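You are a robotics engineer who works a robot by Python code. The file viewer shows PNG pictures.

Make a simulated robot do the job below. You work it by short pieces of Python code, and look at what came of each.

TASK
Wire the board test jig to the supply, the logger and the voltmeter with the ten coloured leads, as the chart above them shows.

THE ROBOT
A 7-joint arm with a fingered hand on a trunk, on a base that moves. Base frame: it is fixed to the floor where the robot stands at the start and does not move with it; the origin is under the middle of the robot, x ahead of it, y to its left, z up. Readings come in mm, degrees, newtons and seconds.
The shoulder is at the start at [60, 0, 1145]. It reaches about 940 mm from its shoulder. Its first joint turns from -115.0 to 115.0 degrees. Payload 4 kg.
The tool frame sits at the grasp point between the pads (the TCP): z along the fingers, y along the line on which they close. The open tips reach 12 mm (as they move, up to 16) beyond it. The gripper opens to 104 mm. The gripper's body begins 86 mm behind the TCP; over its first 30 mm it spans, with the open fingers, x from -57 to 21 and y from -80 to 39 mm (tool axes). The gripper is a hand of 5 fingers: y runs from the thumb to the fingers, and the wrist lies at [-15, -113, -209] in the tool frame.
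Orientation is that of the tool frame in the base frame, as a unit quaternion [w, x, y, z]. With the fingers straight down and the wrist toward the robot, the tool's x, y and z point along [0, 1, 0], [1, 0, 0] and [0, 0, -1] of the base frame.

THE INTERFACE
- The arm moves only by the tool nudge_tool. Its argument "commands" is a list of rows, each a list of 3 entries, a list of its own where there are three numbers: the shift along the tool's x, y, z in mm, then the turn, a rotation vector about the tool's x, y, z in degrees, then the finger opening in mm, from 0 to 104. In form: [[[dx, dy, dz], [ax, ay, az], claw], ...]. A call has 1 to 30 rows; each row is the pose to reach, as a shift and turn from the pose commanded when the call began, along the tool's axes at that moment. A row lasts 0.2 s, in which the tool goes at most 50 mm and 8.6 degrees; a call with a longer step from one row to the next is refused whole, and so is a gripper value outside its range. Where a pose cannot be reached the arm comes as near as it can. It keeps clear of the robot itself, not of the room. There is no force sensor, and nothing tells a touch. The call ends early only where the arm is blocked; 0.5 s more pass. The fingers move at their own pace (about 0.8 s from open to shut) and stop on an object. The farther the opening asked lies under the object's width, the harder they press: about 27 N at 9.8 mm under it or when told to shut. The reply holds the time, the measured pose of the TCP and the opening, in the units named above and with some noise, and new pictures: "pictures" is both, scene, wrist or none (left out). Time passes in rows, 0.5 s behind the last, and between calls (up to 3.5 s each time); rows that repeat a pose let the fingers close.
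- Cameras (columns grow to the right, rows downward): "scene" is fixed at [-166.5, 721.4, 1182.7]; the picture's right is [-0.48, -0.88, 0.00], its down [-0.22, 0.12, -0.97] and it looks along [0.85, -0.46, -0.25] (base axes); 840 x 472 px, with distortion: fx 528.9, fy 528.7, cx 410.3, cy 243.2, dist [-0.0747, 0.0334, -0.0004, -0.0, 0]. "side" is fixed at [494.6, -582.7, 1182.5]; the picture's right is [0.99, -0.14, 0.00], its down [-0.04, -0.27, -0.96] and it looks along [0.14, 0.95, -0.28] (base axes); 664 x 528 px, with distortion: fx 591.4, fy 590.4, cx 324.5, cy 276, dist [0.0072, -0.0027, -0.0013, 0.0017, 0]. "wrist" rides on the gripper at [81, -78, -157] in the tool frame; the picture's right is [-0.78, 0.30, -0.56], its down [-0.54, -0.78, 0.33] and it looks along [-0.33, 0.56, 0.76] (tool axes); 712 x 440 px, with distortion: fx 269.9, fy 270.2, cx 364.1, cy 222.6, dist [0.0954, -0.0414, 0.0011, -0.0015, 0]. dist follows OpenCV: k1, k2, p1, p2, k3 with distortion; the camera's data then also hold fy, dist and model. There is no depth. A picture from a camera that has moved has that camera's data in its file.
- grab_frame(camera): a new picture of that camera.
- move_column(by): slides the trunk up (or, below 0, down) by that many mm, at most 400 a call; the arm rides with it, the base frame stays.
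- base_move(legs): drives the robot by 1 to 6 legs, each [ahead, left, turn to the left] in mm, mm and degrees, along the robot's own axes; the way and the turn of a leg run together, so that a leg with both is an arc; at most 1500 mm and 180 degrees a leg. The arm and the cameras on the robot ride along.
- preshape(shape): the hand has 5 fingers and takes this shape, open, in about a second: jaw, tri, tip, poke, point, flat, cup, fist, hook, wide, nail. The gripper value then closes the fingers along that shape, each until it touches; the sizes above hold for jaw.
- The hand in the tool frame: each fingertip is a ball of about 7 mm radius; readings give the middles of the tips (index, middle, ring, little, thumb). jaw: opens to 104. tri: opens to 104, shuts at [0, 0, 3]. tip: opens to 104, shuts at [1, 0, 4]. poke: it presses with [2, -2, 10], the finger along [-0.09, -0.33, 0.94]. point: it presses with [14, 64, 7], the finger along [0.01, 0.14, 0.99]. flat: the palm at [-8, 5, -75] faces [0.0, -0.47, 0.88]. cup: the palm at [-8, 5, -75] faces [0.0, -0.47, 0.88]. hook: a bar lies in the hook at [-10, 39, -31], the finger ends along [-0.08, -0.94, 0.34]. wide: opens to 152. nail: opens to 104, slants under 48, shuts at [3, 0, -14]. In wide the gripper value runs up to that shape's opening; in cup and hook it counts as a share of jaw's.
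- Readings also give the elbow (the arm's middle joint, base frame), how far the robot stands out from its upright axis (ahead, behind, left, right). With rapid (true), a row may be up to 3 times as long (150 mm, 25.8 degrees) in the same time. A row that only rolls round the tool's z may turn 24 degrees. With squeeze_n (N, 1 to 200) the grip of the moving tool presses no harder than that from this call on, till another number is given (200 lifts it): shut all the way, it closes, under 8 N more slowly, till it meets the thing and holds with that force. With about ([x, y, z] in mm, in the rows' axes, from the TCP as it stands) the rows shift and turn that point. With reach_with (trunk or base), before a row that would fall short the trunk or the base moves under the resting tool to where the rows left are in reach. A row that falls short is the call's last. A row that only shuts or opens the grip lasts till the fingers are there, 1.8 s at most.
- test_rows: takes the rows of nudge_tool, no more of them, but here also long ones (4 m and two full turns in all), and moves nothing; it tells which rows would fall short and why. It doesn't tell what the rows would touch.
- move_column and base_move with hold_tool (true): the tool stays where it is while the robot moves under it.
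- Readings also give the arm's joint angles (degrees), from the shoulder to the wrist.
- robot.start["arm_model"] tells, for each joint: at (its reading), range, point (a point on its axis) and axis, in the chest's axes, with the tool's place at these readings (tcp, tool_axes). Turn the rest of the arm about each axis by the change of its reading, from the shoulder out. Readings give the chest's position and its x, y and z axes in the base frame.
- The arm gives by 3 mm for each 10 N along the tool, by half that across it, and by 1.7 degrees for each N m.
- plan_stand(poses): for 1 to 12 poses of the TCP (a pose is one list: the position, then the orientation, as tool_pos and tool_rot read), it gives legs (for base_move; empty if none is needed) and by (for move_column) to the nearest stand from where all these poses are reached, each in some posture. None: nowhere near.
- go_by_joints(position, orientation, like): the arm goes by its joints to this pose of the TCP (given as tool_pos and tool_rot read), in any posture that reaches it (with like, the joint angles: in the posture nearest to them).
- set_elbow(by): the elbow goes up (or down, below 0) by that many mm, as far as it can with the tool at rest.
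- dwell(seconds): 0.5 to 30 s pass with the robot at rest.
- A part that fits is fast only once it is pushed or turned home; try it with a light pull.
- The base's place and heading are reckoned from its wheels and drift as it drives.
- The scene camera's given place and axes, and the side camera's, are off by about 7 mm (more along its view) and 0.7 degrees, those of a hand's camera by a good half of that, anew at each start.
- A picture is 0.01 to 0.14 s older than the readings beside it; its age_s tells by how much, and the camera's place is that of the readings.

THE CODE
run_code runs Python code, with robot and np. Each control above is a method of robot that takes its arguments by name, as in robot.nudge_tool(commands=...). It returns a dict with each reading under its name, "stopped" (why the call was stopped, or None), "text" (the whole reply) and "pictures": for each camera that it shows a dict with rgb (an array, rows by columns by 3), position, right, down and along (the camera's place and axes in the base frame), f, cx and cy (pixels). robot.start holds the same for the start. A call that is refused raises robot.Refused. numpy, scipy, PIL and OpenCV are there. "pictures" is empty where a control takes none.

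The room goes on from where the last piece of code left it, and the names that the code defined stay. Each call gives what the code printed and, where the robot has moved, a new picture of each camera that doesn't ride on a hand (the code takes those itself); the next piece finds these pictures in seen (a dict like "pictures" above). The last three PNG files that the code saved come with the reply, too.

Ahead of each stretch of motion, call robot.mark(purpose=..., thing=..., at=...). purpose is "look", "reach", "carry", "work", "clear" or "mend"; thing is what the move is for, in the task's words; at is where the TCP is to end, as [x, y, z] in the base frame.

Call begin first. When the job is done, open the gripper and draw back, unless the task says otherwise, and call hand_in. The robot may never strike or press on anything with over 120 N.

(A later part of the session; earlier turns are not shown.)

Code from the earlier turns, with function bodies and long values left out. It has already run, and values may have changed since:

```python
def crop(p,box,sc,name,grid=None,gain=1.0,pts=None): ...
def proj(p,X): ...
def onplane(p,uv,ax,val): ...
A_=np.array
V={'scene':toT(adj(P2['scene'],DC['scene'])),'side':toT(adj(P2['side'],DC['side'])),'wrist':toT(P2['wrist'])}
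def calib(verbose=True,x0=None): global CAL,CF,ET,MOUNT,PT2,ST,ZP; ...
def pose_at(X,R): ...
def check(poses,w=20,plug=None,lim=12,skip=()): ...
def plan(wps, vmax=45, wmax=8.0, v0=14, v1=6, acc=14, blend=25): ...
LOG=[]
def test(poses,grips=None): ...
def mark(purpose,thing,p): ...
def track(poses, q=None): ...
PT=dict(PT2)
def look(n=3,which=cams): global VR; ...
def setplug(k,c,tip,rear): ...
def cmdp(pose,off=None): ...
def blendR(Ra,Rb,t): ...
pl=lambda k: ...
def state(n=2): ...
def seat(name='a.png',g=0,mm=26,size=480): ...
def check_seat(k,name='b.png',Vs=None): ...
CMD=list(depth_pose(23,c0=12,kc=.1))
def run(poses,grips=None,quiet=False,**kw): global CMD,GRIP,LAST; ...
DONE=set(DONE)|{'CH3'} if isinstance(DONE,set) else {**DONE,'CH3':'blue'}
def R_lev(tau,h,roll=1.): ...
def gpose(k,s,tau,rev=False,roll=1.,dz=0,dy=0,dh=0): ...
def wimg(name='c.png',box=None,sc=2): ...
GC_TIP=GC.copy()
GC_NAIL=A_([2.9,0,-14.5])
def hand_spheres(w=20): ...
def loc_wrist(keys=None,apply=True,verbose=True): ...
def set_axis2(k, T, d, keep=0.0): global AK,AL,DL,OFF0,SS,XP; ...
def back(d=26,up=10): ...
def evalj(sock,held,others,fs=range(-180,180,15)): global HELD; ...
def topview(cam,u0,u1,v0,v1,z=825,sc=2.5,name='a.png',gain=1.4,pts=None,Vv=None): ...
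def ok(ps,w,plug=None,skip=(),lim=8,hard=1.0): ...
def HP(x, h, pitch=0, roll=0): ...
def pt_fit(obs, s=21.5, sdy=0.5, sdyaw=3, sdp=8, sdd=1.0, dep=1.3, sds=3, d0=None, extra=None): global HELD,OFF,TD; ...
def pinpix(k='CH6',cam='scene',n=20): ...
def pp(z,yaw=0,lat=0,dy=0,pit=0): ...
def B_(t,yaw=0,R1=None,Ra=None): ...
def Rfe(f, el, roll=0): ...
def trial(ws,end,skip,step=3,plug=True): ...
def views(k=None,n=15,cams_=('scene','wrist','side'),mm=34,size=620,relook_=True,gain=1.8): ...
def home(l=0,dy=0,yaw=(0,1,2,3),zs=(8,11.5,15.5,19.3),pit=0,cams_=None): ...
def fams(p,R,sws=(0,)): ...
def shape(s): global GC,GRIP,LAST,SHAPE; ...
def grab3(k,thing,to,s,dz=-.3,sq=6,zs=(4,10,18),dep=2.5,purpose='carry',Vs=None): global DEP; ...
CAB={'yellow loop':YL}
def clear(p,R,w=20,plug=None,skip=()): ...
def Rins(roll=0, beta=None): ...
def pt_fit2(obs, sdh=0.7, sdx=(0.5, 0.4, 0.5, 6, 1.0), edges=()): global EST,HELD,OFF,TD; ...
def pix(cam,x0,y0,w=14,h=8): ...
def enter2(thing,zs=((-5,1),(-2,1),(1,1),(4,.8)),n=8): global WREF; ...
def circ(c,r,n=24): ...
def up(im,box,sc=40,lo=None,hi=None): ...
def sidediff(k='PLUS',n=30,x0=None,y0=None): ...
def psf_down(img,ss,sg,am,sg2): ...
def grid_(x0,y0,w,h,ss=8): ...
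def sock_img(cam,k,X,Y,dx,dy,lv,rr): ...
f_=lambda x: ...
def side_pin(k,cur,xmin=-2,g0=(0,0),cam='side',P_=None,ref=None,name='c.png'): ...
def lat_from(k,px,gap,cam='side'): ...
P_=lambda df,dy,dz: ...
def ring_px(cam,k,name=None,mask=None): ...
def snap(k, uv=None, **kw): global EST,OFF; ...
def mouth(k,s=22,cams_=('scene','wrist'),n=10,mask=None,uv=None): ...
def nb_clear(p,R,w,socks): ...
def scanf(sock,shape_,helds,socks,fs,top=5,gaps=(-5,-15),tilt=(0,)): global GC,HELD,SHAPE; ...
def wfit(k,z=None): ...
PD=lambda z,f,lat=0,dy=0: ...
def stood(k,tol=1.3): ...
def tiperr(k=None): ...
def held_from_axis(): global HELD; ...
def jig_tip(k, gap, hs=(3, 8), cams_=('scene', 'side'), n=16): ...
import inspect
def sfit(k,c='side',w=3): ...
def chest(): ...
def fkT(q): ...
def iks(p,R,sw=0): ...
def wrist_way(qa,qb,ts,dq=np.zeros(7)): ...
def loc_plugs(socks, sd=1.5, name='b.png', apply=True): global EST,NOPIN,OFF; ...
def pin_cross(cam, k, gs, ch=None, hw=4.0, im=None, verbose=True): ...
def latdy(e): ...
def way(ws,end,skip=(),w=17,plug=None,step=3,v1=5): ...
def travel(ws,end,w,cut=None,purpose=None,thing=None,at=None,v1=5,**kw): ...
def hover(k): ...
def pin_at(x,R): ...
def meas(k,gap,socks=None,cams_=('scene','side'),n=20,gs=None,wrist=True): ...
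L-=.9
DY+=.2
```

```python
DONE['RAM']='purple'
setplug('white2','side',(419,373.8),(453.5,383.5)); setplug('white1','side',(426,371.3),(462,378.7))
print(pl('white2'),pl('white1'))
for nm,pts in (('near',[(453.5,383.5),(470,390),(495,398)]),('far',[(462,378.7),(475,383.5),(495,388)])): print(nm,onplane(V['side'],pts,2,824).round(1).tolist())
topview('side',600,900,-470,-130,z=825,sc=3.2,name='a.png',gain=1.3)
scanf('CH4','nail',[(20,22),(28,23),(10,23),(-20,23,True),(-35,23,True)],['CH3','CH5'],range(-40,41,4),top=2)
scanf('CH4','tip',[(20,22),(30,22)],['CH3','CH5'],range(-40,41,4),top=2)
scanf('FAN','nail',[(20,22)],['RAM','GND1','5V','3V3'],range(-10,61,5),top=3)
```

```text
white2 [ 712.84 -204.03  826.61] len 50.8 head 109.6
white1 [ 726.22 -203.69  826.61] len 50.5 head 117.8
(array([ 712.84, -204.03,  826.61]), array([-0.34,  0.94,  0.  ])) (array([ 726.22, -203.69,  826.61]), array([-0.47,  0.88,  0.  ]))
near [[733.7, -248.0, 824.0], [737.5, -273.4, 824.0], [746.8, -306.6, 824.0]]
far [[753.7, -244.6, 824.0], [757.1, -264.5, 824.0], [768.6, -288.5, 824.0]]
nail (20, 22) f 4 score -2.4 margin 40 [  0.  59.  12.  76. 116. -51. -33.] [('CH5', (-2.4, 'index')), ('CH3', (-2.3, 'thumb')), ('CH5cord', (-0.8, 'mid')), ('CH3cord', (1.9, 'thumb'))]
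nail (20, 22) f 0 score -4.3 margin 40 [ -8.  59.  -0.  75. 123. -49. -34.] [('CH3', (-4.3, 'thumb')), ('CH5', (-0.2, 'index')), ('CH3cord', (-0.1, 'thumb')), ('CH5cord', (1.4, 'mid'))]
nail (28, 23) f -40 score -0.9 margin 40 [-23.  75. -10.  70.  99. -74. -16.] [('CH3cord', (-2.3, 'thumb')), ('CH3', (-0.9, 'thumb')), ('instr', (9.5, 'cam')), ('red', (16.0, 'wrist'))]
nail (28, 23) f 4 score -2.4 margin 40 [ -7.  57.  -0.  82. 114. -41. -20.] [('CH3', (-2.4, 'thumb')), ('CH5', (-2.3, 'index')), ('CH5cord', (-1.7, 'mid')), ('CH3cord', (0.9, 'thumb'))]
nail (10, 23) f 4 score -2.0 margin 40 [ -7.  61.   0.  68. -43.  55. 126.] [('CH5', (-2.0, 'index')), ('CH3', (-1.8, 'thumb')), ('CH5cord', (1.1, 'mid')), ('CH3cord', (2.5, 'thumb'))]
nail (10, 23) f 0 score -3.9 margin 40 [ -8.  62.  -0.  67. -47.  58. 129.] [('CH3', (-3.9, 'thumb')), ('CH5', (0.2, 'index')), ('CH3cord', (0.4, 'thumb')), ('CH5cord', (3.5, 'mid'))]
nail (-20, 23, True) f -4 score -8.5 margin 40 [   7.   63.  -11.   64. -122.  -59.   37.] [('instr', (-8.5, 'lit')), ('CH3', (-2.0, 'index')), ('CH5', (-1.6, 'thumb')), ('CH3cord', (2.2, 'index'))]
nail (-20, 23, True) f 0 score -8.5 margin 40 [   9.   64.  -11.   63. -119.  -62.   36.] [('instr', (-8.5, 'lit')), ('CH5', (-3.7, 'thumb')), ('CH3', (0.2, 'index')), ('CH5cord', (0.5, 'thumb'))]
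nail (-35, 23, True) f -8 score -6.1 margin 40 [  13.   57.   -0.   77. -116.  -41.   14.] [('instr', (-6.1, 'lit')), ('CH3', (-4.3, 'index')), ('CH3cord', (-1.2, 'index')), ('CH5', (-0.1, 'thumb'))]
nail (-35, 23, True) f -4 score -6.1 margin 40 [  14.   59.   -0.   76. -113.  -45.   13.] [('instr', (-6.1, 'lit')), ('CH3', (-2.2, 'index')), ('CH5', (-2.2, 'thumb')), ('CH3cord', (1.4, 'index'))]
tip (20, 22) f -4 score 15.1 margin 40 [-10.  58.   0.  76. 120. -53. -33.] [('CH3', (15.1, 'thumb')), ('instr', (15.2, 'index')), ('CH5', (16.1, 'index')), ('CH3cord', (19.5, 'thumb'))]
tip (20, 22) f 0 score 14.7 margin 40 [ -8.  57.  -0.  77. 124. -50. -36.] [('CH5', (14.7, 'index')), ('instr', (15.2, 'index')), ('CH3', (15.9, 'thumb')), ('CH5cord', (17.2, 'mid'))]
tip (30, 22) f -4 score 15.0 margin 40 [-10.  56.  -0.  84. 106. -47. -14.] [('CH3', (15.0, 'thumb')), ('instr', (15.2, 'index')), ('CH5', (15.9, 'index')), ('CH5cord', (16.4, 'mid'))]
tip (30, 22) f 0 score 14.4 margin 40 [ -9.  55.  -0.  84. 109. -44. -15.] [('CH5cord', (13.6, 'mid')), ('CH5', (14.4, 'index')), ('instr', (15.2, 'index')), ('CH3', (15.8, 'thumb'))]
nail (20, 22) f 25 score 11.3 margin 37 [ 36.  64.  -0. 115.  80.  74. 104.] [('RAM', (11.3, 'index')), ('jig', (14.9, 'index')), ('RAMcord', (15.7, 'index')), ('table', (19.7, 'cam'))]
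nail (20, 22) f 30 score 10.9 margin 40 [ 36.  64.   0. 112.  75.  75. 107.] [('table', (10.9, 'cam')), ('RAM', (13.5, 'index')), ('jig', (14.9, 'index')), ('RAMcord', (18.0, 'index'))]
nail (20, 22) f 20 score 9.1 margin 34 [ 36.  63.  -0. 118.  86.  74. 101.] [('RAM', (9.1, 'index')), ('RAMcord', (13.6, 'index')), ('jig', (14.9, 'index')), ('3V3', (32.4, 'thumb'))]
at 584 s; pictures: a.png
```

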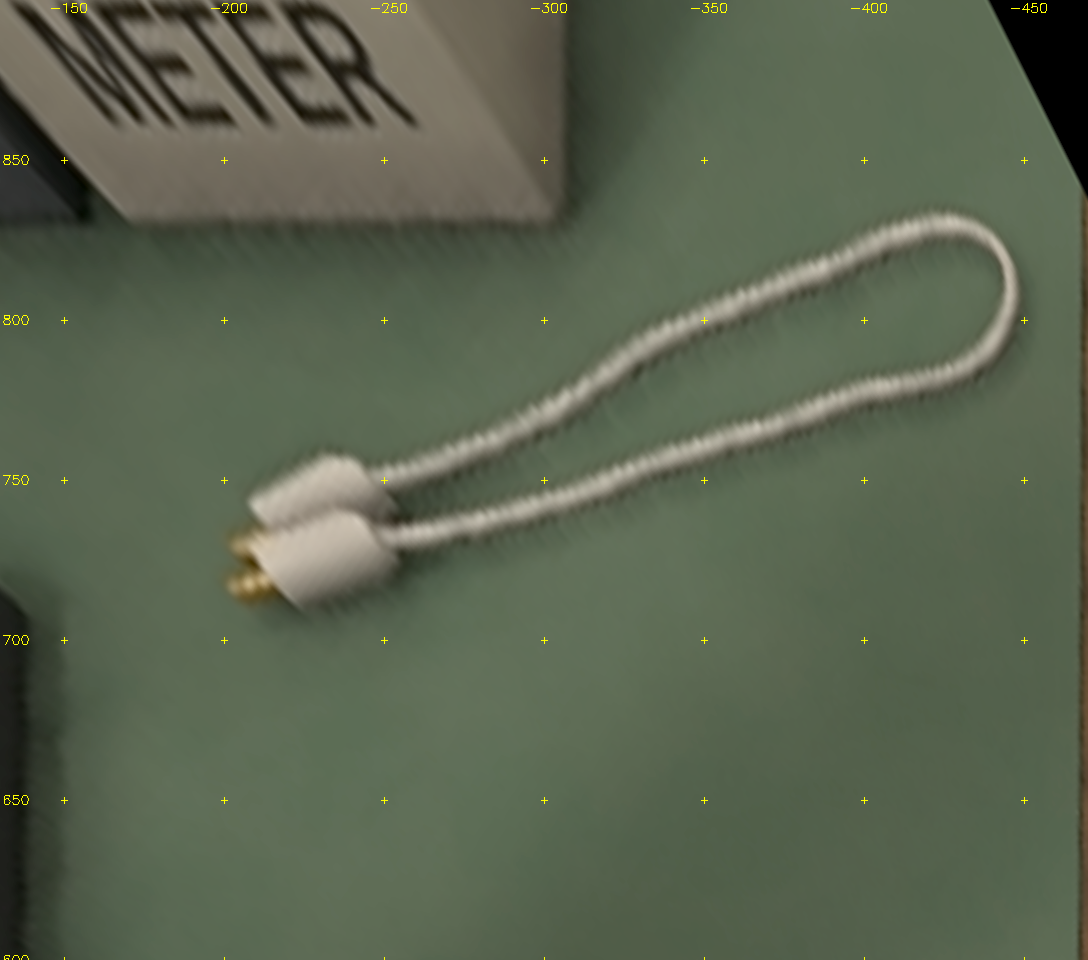

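```python
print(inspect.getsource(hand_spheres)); print(GC_TIP,GC_NAIL)
for i,(p,R,r) in enumerate(LOG):
    if r['shape']!='nail': print(i,r['shape'],round(r['clock']),p.round(),R[:,2].round(2),r['grip_width'],A_(r['fingertips'])[[0,4]].ravel())
```

```text
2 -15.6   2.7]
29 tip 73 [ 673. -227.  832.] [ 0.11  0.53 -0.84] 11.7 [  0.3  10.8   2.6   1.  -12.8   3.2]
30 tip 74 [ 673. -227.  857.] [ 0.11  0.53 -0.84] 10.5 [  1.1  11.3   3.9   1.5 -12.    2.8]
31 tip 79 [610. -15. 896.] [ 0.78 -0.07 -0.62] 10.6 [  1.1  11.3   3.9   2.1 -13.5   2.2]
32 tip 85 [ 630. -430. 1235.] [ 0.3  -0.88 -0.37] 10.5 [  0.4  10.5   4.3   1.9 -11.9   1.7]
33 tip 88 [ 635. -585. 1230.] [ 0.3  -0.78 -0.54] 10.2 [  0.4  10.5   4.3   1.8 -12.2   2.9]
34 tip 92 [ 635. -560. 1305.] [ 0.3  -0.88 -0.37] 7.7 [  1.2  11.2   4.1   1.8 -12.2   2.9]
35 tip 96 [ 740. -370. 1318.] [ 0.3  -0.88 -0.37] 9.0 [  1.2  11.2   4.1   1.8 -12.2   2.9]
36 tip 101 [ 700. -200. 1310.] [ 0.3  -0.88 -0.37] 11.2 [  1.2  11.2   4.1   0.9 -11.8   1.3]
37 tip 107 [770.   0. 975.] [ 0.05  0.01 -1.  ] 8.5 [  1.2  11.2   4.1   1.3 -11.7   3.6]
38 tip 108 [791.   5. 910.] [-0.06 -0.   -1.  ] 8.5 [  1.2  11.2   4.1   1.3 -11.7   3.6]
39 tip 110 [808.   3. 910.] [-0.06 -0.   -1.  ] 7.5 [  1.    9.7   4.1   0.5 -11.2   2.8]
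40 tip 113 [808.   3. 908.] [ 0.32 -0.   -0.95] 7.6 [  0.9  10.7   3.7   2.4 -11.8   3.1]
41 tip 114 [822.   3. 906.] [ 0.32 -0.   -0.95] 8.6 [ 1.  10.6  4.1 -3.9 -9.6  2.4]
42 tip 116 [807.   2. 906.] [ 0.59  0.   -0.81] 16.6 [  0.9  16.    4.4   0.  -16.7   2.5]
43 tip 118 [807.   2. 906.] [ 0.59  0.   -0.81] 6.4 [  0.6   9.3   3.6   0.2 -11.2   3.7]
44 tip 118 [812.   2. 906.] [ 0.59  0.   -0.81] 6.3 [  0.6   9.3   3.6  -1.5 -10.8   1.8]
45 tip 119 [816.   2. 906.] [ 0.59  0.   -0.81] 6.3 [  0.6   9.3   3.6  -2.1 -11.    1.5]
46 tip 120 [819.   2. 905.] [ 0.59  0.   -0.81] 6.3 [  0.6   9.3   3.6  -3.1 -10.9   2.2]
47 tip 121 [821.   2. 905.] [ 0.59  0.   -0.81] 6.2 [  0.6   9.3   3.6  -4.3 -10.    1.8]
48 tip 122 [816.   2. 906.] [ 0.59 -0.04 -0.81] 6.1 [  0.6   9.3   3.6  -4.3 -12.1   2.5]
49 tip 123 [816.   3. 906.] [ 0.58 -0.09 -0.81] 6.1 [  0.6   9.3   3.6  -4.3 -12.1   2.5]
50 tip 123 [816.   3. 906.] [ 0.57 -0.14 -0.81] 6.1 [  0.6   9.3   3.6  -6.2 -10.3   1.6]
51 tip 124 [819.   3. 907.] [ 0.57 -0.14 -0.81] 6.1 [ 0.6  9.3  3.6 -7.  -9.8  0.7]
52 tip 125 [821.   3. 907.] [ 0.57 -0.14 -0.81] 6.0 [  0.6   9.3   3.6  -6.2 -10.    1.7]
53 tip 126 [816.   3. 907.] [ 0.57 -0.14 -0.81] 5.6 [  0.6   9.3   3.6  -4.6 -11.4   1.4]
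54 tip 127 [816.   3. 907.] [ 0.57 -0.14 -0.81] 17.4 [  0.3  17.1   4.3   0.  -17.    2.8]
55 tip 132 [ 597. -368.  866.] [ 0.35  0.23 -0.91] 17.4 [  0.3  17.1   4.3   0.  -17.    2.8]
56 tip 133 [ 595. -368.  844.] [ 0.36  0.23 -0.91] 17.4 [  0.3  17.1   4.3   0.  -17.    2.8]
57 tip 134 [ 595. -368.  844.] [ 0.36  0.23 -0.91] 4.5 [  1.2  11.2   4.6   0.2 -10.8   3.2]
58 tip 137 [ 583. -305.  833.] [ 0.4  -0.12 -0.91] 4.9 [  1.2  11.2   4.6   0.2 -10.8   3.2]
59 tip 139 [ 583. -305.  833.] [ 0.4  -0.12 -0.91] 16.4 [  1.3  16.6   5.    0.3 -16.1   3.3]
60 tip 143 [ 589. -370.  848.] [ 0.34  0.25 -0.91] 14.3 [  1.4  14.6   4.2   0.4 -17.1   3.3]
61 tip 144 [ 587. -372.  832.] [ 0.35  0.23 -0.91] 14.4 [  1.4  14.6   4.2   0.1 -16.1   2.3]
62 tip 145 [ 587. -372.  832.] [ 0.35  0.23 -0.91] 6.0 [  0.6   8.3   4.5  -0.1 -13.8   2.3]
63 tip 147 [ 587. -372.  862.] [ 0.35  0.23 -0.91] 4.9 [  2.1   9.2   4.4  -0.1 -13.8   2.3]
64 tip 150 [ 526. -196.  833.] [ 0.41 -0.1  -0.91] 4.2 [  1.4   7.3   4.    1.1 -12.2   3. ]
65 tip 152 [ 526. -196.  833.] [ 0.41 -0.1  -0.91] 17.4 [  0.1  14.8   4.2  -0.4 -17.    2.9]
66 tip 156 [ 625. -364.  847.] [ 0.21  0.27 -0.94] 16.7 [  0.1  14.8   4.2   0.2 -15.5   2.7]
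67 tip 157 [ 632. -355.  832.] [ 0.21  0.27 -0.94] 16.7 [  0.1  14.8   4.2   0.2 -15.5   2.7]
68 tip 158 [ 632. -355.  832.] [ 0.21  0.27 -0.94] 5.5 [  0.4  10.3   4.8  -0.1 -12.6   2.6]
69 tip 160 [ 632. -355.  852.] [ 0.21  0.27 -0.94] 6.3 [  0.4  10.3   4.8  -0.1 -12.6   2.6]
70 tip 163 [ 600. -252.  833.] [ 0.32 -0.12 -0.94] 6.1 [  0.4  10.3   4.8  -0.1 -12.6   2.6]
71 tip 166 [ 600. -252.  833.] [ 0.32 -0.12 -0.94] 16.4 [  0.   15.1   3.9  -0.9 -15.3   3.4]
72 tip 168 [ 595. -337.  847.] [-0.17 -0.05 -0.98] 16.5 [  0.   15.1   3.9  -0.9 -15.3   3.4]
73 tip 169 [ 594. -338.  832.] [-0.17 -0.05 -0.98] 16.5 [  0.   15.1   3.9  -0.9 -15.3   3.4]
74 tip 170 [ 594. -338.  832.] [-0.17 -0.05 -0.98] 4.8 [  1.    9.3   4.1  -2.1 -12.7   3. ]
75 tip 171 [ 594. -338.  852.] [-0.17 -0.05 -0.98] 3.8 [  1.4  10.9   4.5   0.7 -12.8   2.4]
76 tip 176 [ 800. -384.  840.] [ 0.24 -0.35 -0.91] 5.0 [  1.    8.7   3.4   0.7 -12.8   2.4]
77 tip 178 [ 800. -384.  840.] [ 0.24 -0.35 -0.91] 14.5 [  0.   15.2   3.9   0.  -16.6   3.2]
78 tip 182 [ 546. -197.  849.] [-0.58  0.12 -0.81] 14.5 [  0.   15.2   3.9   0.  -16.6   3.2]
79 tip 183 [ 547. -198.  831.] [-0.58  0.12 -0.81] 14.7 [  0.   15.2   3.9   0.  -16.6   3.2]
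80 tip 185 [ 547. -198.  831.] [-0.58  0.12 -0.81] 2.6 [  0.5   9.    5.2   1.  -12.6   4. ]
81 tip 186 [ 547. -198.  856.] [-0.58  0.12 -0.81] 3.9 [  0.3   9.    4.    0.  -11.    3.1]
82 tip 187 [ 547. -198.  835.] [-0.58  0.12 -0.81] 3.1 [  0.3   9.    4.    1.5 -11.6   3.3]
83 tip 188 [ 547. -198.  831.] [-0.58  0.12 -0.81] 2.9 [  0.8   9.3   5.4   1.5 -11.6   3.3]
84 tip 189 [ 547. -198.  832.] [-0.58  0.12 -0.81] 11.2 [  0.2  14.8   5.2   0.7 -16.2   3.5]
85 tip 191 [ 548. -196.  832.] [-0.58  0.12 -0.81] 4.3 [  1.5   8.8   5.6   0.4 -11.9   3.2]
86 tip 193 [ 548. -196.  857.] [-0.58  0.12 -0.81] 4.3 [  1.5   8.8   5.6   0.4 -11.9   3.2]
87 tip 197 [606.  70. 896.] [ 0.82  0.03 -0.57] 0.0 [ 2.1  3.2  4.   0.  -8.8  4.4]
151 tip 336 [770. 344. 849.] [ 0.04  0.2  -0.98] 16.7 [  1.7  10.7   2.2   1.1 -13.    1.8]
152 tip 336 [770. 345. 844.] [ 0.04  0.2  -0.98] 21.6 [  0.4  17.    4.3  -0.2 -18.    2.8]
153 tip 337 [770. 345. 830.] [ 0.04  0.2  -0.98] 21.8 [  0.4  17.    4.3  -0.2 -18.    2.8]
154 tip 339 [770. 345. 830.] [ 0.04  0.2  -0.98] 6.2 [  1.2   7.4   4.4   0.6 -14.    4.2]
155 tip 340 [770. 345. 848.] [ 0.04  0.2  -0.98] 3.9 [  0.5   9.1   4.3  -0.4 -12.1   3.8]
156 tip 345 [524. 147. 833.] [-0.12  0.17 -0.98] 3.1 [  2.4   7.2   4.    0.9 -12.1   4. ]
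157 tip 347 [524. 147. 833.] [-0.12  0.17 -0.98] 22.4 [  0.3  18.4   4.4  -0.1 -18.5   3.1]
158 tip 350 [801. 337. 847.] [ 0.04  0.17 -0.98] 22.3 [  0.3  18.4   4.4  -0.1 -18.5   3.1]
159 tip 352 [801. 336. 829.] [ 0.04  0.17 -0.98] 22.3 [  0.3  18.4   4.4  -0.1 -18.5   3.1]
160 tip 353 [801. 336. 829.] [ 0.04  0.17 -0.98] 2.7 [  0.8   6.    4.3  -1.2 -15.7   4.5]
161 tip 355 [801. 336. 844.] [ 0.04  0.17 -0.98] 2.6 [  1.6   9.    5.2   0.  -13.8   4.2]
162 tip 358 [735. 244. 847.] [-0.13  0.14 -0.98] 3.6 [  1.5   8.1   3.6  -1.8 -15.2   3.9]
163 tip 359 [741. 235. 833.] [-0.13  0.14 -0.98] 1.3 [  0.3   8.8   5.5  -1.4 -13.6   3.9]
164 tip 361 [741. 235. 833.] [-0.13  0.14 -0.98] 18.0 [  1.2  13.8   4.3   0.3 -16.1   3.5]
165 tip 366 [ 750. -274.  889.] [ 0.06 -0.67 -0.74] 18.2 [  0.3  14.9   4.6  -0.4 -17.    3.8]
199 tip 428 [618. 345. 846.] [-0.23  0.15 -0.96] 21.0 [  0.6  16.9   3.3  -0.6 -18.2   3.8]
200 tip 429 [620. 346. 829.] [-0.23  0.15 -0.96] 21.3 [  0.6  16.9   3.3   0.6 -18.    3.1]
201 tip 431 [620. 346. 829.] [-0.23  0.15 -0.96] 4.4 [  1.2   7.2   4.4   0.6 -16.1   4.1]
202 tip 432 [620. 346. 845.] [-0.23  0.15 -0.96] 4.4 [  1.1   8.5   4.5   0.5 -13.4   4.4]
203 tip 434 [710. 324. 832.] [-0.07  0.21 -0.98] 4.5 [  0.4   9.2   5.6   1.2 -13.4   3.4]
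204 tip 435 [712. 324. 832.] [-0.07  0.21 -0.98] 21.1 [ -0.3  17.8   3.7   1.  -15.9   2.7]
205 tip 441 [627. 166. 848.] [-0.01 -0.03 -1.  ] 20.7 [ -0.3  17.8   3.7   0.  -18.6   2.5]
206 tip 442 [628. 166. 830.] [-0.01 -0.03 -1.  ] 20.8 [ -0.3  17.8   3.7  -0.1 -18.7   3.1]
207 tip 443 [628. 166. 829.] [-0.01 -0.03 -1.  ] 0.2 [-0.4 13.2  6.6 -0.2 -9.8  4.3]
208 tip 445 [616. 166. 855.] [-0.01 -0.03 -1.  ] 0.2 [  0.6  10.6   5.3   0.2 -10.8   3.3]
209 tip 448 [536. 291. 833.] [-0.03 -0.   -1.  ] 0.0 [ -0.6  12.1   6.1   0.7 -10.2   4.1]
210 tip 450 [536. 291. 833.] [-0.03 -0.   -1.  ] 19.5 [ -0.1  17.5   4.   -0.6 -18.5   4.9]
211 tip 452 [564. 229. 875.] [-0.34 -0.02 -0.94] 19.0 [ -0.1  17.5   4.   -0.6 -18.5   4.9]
at 584 s; pictures: none, as the robot has not moved
```

```python
S=hand_spheres(18); R=R_lev(20,108,1e-6); p=pose_at(A_([735,-263,ZP+.8]),R)[0]
for c,r_,nm in S:
    X=p+R@A_(c)
    if X[2]-r_<836: print(nm,X.round(1),r_,'under',round(X[2]-r_-821,1))
for h,x in ((108,(720,-268)),(90,(700,-280)),(70,(690,-280)),(55,(690,-270))):
    print(h); fams(*pose_at(A_([*x,828.]),R_lev(20,h,1e-6)),sws=(-20,0,20))
```

```text
mid [ 773.2 -267.2  836. ] 8.0 under 7.0
mid [ 773.2 -267.2  836. ] 8.0 under 7.0
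mid [ 764.  -270.3  836.3] 7.833333333333334 under 7.5
mid [ 754.9 -273.4  836.7] 7.666666666666667 under 8.0
mid [ 745.7 -276.5  837. ] 7.5 under 8.5
mid [ 745.7 -276.5  837. ] 7.5 under 8.5
ring [ 771.3 -287.4  834.6] 8.0 under 5.6
ring [ 771.3 -287.4  834.6] 8.0 under 5.6
ring [ 762.8 -290.2  835.6] 7.833333333333334 under 6.8
ring [ 754.2 -293.   836.7] 7.666666666666667 under 8.0
ring [ 745.7 -295.8  837.7] 7.5 under 9.2
ring [ 745.7 -295.8  837.7] 7.5 under 9.2
lit [ 767.5 -308.   838.5] 8.0 under 9.5
lit [ 767.5 -308.   838.5] 8.0 under 9.5
lit [ 761.1 -308.9  839.3] 7.833333333333334 under 10.4
lit [ 754.8 -309.8  840. ] 7.666666666666667 under 11.4
lit [ 748.4 -310.7  840.8] 7.5 under 12.3
lit [ 748.4 -310.7  840.8] 7.5 under 12.3
index [ 750.  -257.4  826.8] 6.5 under -0.7
index [ 753.9 -256.9  827.8] 6.75 under 0.1
index [ 757.8 -256.4  828.8] 7.0 under 0.8
index [ 761.7 -255.9  829.8] 7.25 under 1.6
index [ 765.6 -255.4  830.9] 7.5 under 2.4
index [ 765.6 -255.4  830.9] 7.5 under 2.4
index [ 768.5 -255.7  834.4] 7.8 under 5.6
index [ 771.4 -256.   837.9] 8.1 under 8.8
index [ 774.3 -256.3  841.4] 8.399999999999999 under 12.0
thumb [ 718.4 -268.6  828.4] 7.3 under 0.1
thumb [ 714.7 -270.8  829.6] 7.54 under 1.0
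thumb [ 711.  -272.9  830.7] 7.78 under 2.0
thumb [ 707.2 -275.   831.9] 8.02 under 2.9
thumb [ 703.5 -277.1  833.1] 8.26 under 3.8
thumb [ 699.8 -279.2  834.3] 8.5 under 4.8
thumb [ 700.7 -281.9  833.3] 8.5 under 3.8
thumb [ 698.9 -276.5  835.3] 8.5 under 5.8
thumb [ 699.8 -279.2  834.3] 9.0 under 4.3
thumb [ 699.1 -282.5  839.5] 9.4 under 9.1
thumb [ 698.5 -285.8  844.7] 9.8 under 13.9
108
  sw -20 [ 29.  75. -20.  61.  74.  63. -93.]
  sw -20 [  29.   75.  -20.   61. -106.  -63.   87.]
  sw 0 [ 39.  73.   0.  61.  54.  54. -87.]
  sw 0 [  39.   73.    0.   61. -126.  -54.   93.]
  sw 20 [ 50.  75.  20.  61.  30.  47. -78.]
  sw 20 [  50.   75.   20.   61. -150.  -47.  102.]
90
  sw -20 [ 28.  69. -21.  76.  86.  53. -94.]
  sw -20 [ 28.  69. -21.  76. -94. -53.  86.]
  sw 0 [ 41.  67.   0.  76.  68.  41. -90.]
  sw 0 [  41.   67.    0.   76. -112.  -41.   90.]
  sw 20 [ 54.  69.  21.  76.  42.  31. -78.]
  sw 20 [  54.   69.   21.   76. -138.  -31.  102.]
70
  sw -20 [ 25.  65. -21.  88. 105.  42. -96.]
  sw -20 [ 25.  65. -21.  88. -75. -42.  84.]
  sw 0 [  40.   62.    0.   88.   94.   28. -101.]
  sw 0 [ 40.  62.   0.  88. -86. -28.  79.]
  sw 20 [ 55.  65.  21.  88.  77.  14. -98.]
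  sw 20 [  55.   65.   21.   88. -103.  -14.   82.]
55
  sw -20 [  19.   62.  -22.   96.  124.   34. -100.]
  sw -20 [ 19.  62. -22.  96. -56. -34.  80.]
  sw 0 [  36.   59.    0.   96.  127.   22. -118.]
  sw 0 [ 36.  59.   0.  96. -53. -22.  62.]
  sw 20 [  53.   62.   22.   96.  153.   11. -159.]
  sw 20 [ 53.  62.  22.  96. -27. -11.  21.]
at 584 s; pictures: none, as the robot has not moved
```

```python
CAB['purple']=A_([(560,26,885),(562,22,920),(580,5,945),(610,-15,935)],float)
Rp=R_lev(5,85,1e-6); BALL=A_([2.6,.3,3.4]); P0=A_([743.5,-263.,828.6])
hp=(P0+[0,0,42]-Rp@BALL,Rp); b=back(28,14); Rc_=CMD[1]
ws=[(b,Rc_),(b+[-12,-15,60],blendR(Rc_,Rp,.08)),((570,-130,985),blendR(Rc_,Rp,.5)),((700,-245,945),blendR(Rc_,Rp,.92))]
ps=way(ws,hp,(),step=2)
```

```text
23 {('RAM', 'index'): (12.4, 0), ('RAM', 'thumb'): (12.7, 0), ('purple', 'index'): (15.7, 0), ('purple', 'thumb'): (15.7, 0)}
[[  39.   63.    8.  120.  -98.  -68.  -80.]
 [  44.   57.    9.  126. -101.  -68.  -77.]
 [  51.   47.   12.  133.  -98.  -68.  -64.]
 [  55.   43.   13.  133.  -94.  -67.  -51.]
 [  58.   38.   14.  133.  -89.  -64.  -36.]
 [  61.   34.   16.  132.  -85.  -58.  -20.]
 [  58.   33.   17.  127.  -80.  -49.   -5.]
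 [  53.   35.   16.  119.  -78.  -38.   12.]
 [  48.   38.   15.  109.  -85.  -27.   37.]
 [  37.   43.    4.   96. -103.  -23.   74.]
 [  30.   52.   -4.   86. -106.  -25.   88.]
 [  30.   56.   -4.   83. -110.  -24.   94.]]
max step [ 6.  7.  5.  7. 10.  6. 19.] turn 133
at 584 s; pictures: none, as the robot has not moved
```

```python
mark('clear','purple lead in RAM',b); run([pp(13.6,.5,L,DY)],17,quiet=True)
if travel(ws,hp,17,None,'reach','white lead',P0-Rp@BALL):
    LAST=robot.preshape(shape='poke'); SHAPE='tip'; GC=GC_TIP; GRIP=104; print(LAST['fingertips'],LAST['grip_width'])
    look(1); look(6); loc_wrist(); print('est-cmd',EST[0]-CMD[0]); check_seat('RAM')
    topview('wrist',670,810,-340,-180,z=824.5,sc=6,name='a.png',gain=1.2,pts=[P0,*PT['white1'],*PT['white2']]); wimg()
```

```text
at [ 743.08 -265.95  872.4 ] err [ 0.13 -0.1  -1.36] grip 17.6 q [  27.   56.   -8.   82. -106.  -26.   92.]
[[1.9, 4.3, 3.9], [-8.7, -3.4, -42.1], [-25.2, -6.8, -49.9], [-39.0, -8.3, -56.5], [10.9, 2.2, -38.9]] 0.1
loc ['VOLT', 'COM'] -> [-0.46  0.06  0.08  0.   -0.01  0.  ] max res px 0.1
est-cmd [-0.34 -0.34 -1.08]
  gap -1.3 dir [-0.01 -0.01 -1.  ] step 0.00 [0.07 0.12 0.15 0.31 0.19]
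at 591 s; pictures: scene, side, b.png, a.png, c.png
```

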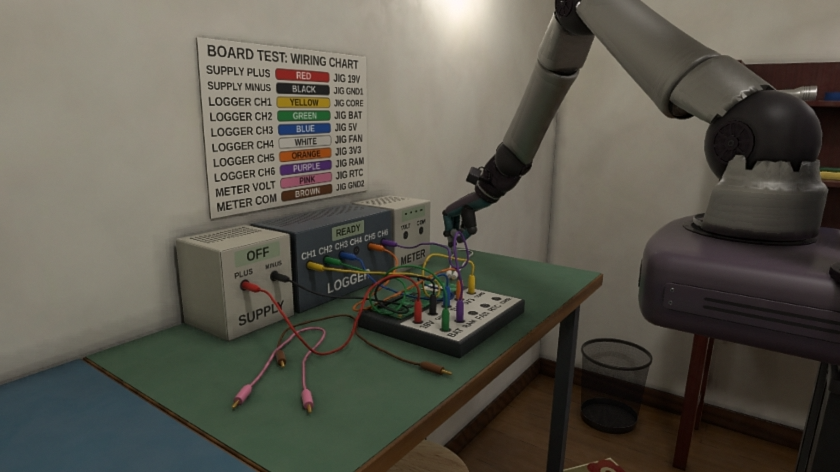

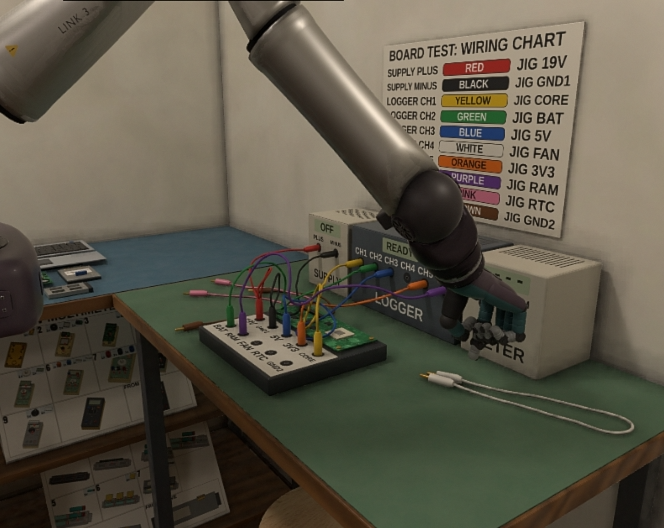

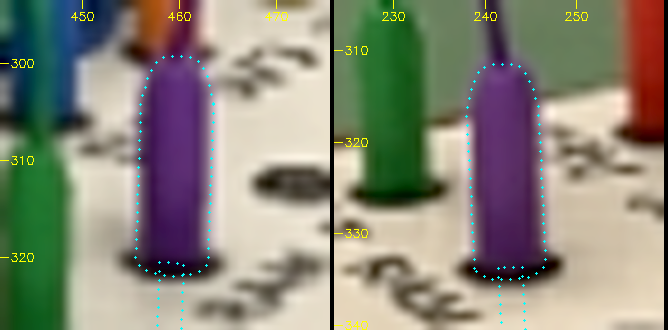

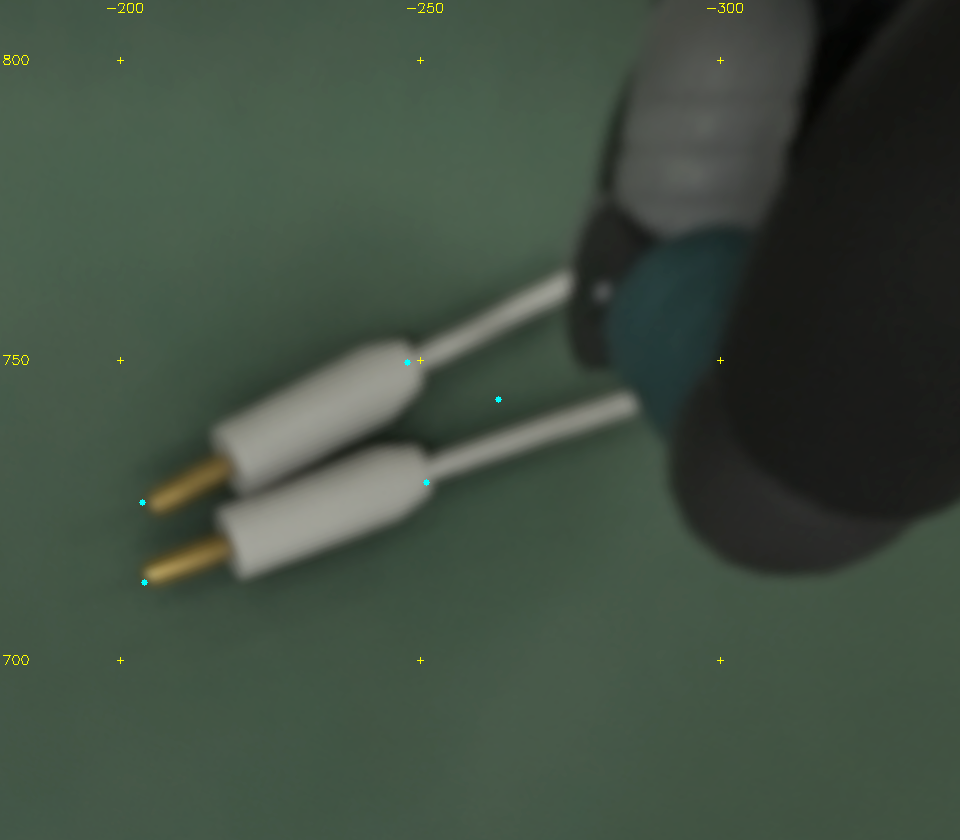

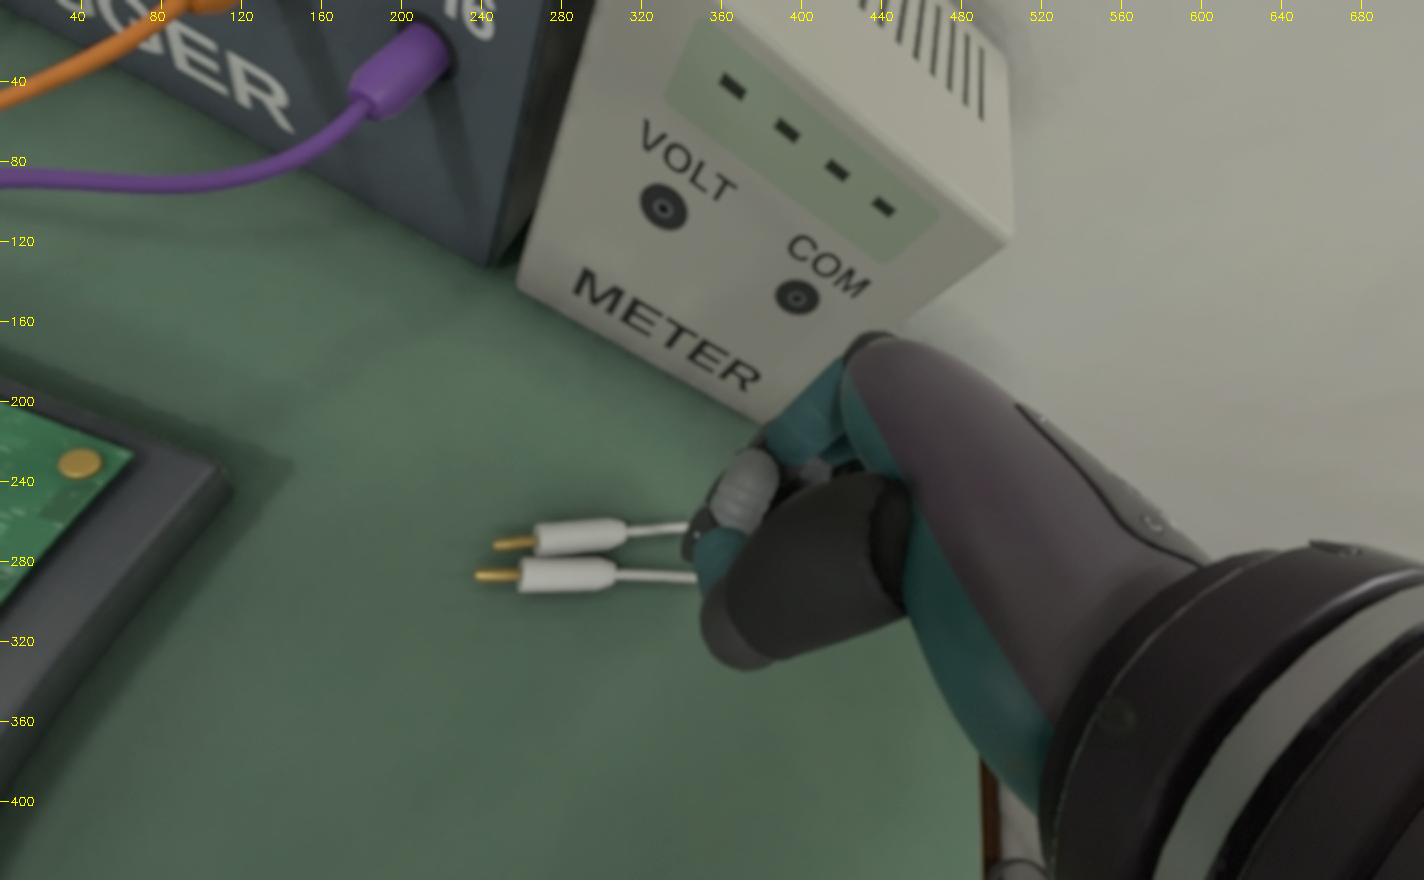

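```python
rs=[robot.grab_frame(camera='side') for i in range(4)]; print([r.get('fingertips',[None])[0] for r in rs], rs[0].keys())
Xb=EST[0]+EST[1]@A_([2,4.3,3.9]); Xc=EST[0]+EST[1]@BALL; print(Xb,Xc)
look(10,('side','scene','wrist')); loc_wrist(verbose=False)
crop(np.clip(V['side']['rgb'],0,255).astype('uint8'),(445,320,505,370),14,'a.png',grid=5,gain=1.4,pts=proj(V['side'],A_([Xb,Xc])))
```

```text
[None, None, None, None] dict_keys(['stopped', 'text', 'taken', 'pictures'])
[ 747.09 -264.24  868.96] [ 743.16 -263.34  869.52]
at 591 s; pictures: a.png
```

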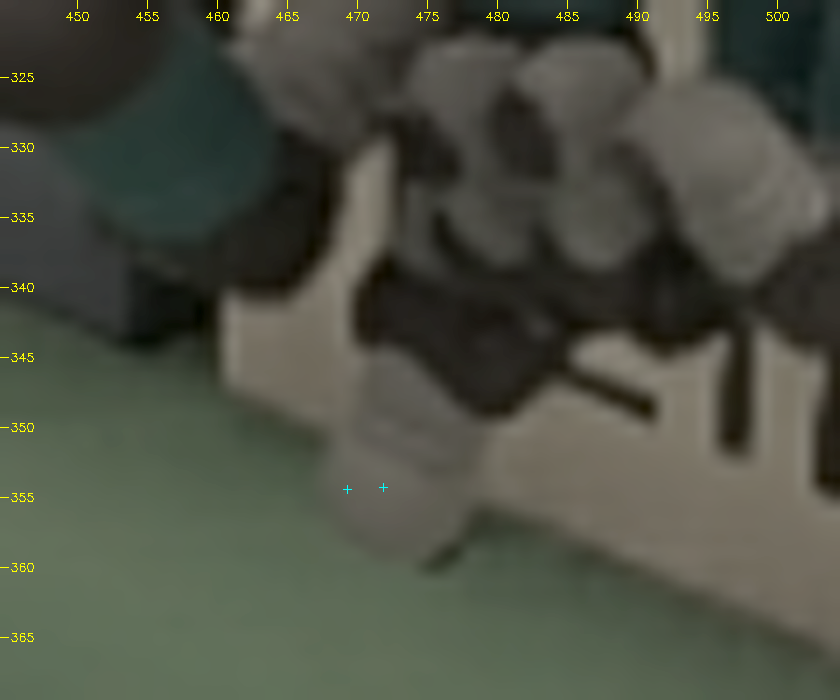

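```python
BALL=A_([2,4.6,3.9]); OFF=EST[0]-CMD[0]+A_([0,0,.6])
bp=lambda x,R=Rp:(A_(x,float)-R@BALL-OFF,R)
Rq_=R_lev(12,72,1e-6)
rows=[bp(x) for x in ((746.6,-264,858),(746.4,-264,843),(746.3,-264,833),(746.3,-264,828.4),(745,-264.3,828.0),(736,-267,828),(722,-270.5,828),(707,-274.5,828),(694,-278,828),(686,-280,828.2),(686.5,-280,835))]
rows+=[bp((690,-276,852),blendR(Rp,Rq_,.35)),bp((696,-268,868),blendR(Rp,Rq_,.75)),bp((699,-264,875),Rq_)]
print(test(rows,104)[:100]); mark('work','white lead (part its two plugs)',rows[9][0])
run(rows,104); shape('nail')
look(1); look(6); loc_wrist(); topview('wrist',640,810,-350,-180,z=826,sc=5,name='a.png',gain=1.2); topview('side',640,810,-350,-180,z=826,sc=5,name='b.png',gain=1.2); wimg()
```

```text
every row is in reach
fingertips at the last pose, as now bent (base frame): [[744.0, 69.0, 875.0], 
at [ 692.68 -265.98  877.1 ] err [-1.42 -1.11 -1.79] grip 0.1 q [ 35.  51.  -1.  94. -92. -21.  85.]
[[-0.2, 54.0, 4.4], [-8.8, -3.4, -46.8], [-25.4, -7.1, -54.9], [-35.9, -8.7, -60.8], [0.7, -57.0, 3.7]] 95.5
loc ['VOLT', 'COM'] -> [-0.02  0.38  0.25  0.01 -0.02  0.02] max res px 0.1
at 604 s; pictures: scene, side, a.png, b.png, c.png
```

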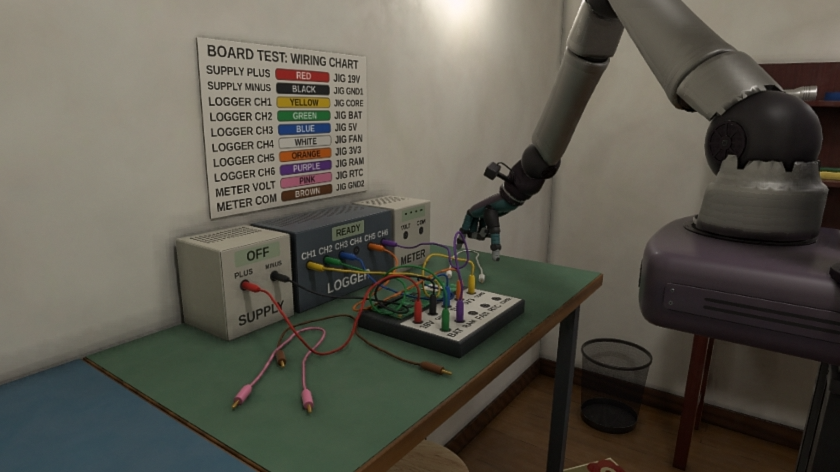

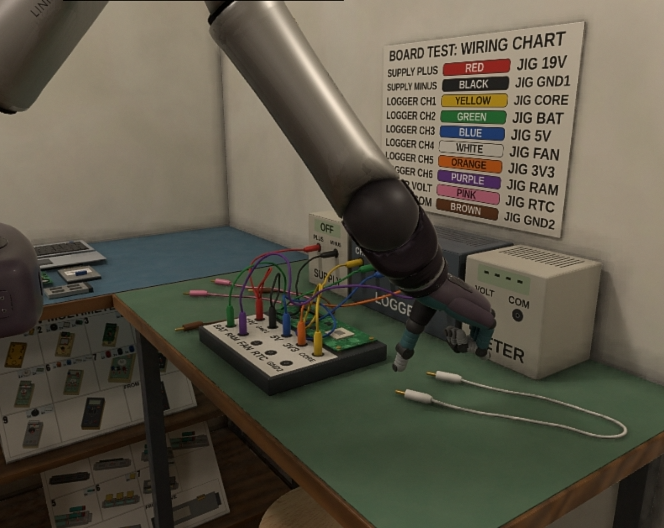

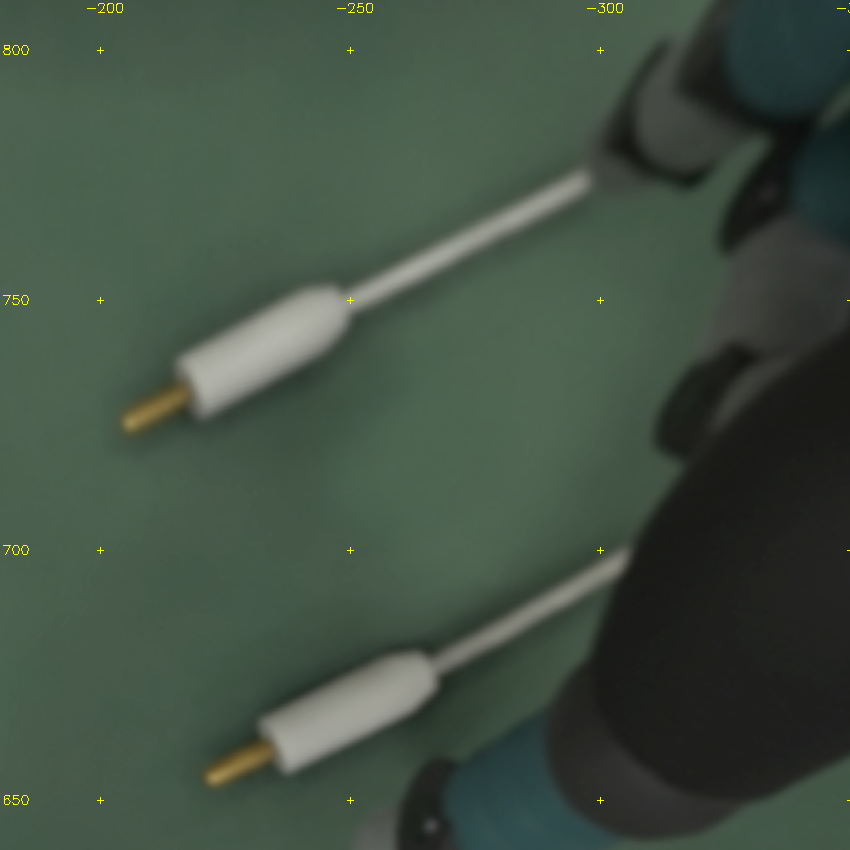

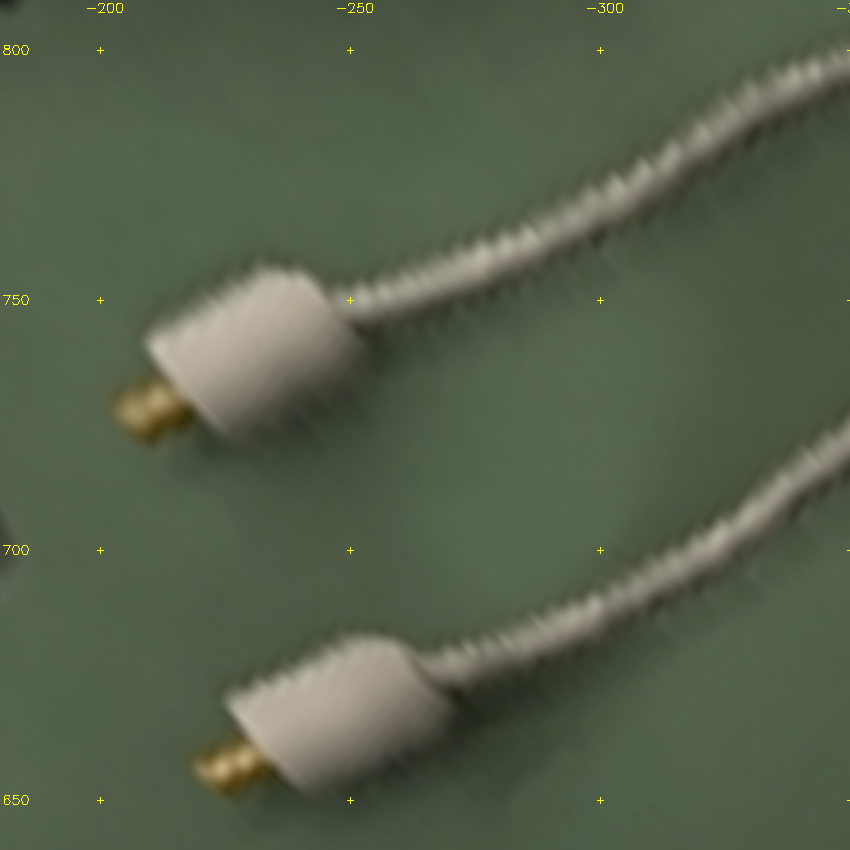

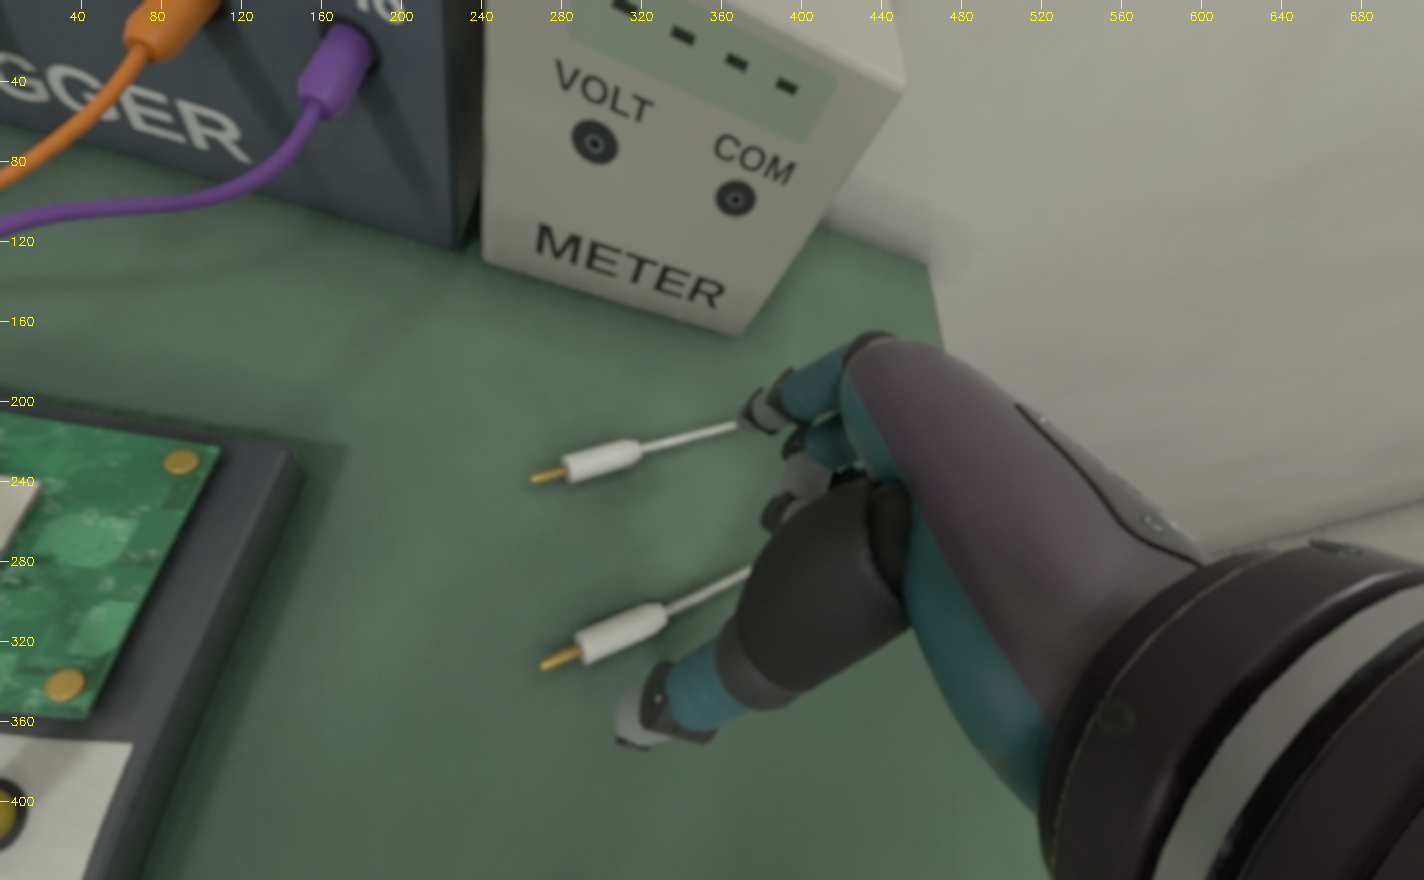

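```python
setplug('white2','wrist',(269.5,333.5),(333.5,304.5)); wfit('white2'); setplug('white1','wrist',(265,239.7),(321,224)); wfit('white1')
gp=gpose('white2',22,20,False,roll=1e-6,dz=-1.1); hp=cmdp((gp[0]+[0,0,17],gp[1]),A_([.2,-.5,-.5]))
ps=plan([CMD,(hp[0]+[2,0,24],blendR(CMD[1],hp[1],.85)),hp],v0=12,acc=12,v1=5,blend=10); print(len(ps),check(ps,30,None,14,('white2',)), track(ps)[-1])
mark('reach','white lead',gp[0]); run(ps,[17]*len(ps)); hover('white2')
```

```text
white2 [ 653.97 -221.97  826.61] len 51.8 head 117.3
white2 [ 653.7  -220.84  826.61] head 116.7
white1 [ 724.7  -205.22  826.61] len 51.4 head 118.6
white1 [ 724.34 -204.37  826.61] head 119.4
10 {} [  41.09   67.1    -0.     70.33 -128.8   -57.93   83.97]
at [ 668.75 -252.98  829.2 ] err [-0.35 -1.57 -1.1 ] grip 17.5 q [  38.   68.   -5.   70. -124.  -60.   82.]
loc ['VOLT', 'COM'] -> [-0.41  0.43 -0.26  0.01  0.01  0.03] max res px 0.1
est-cmd [-0.39 -0.67 -1.21]
white2 [ 654.4  -221.11  826.61] head 116.6
at 607 s; pictures: scene, side, a.png
```

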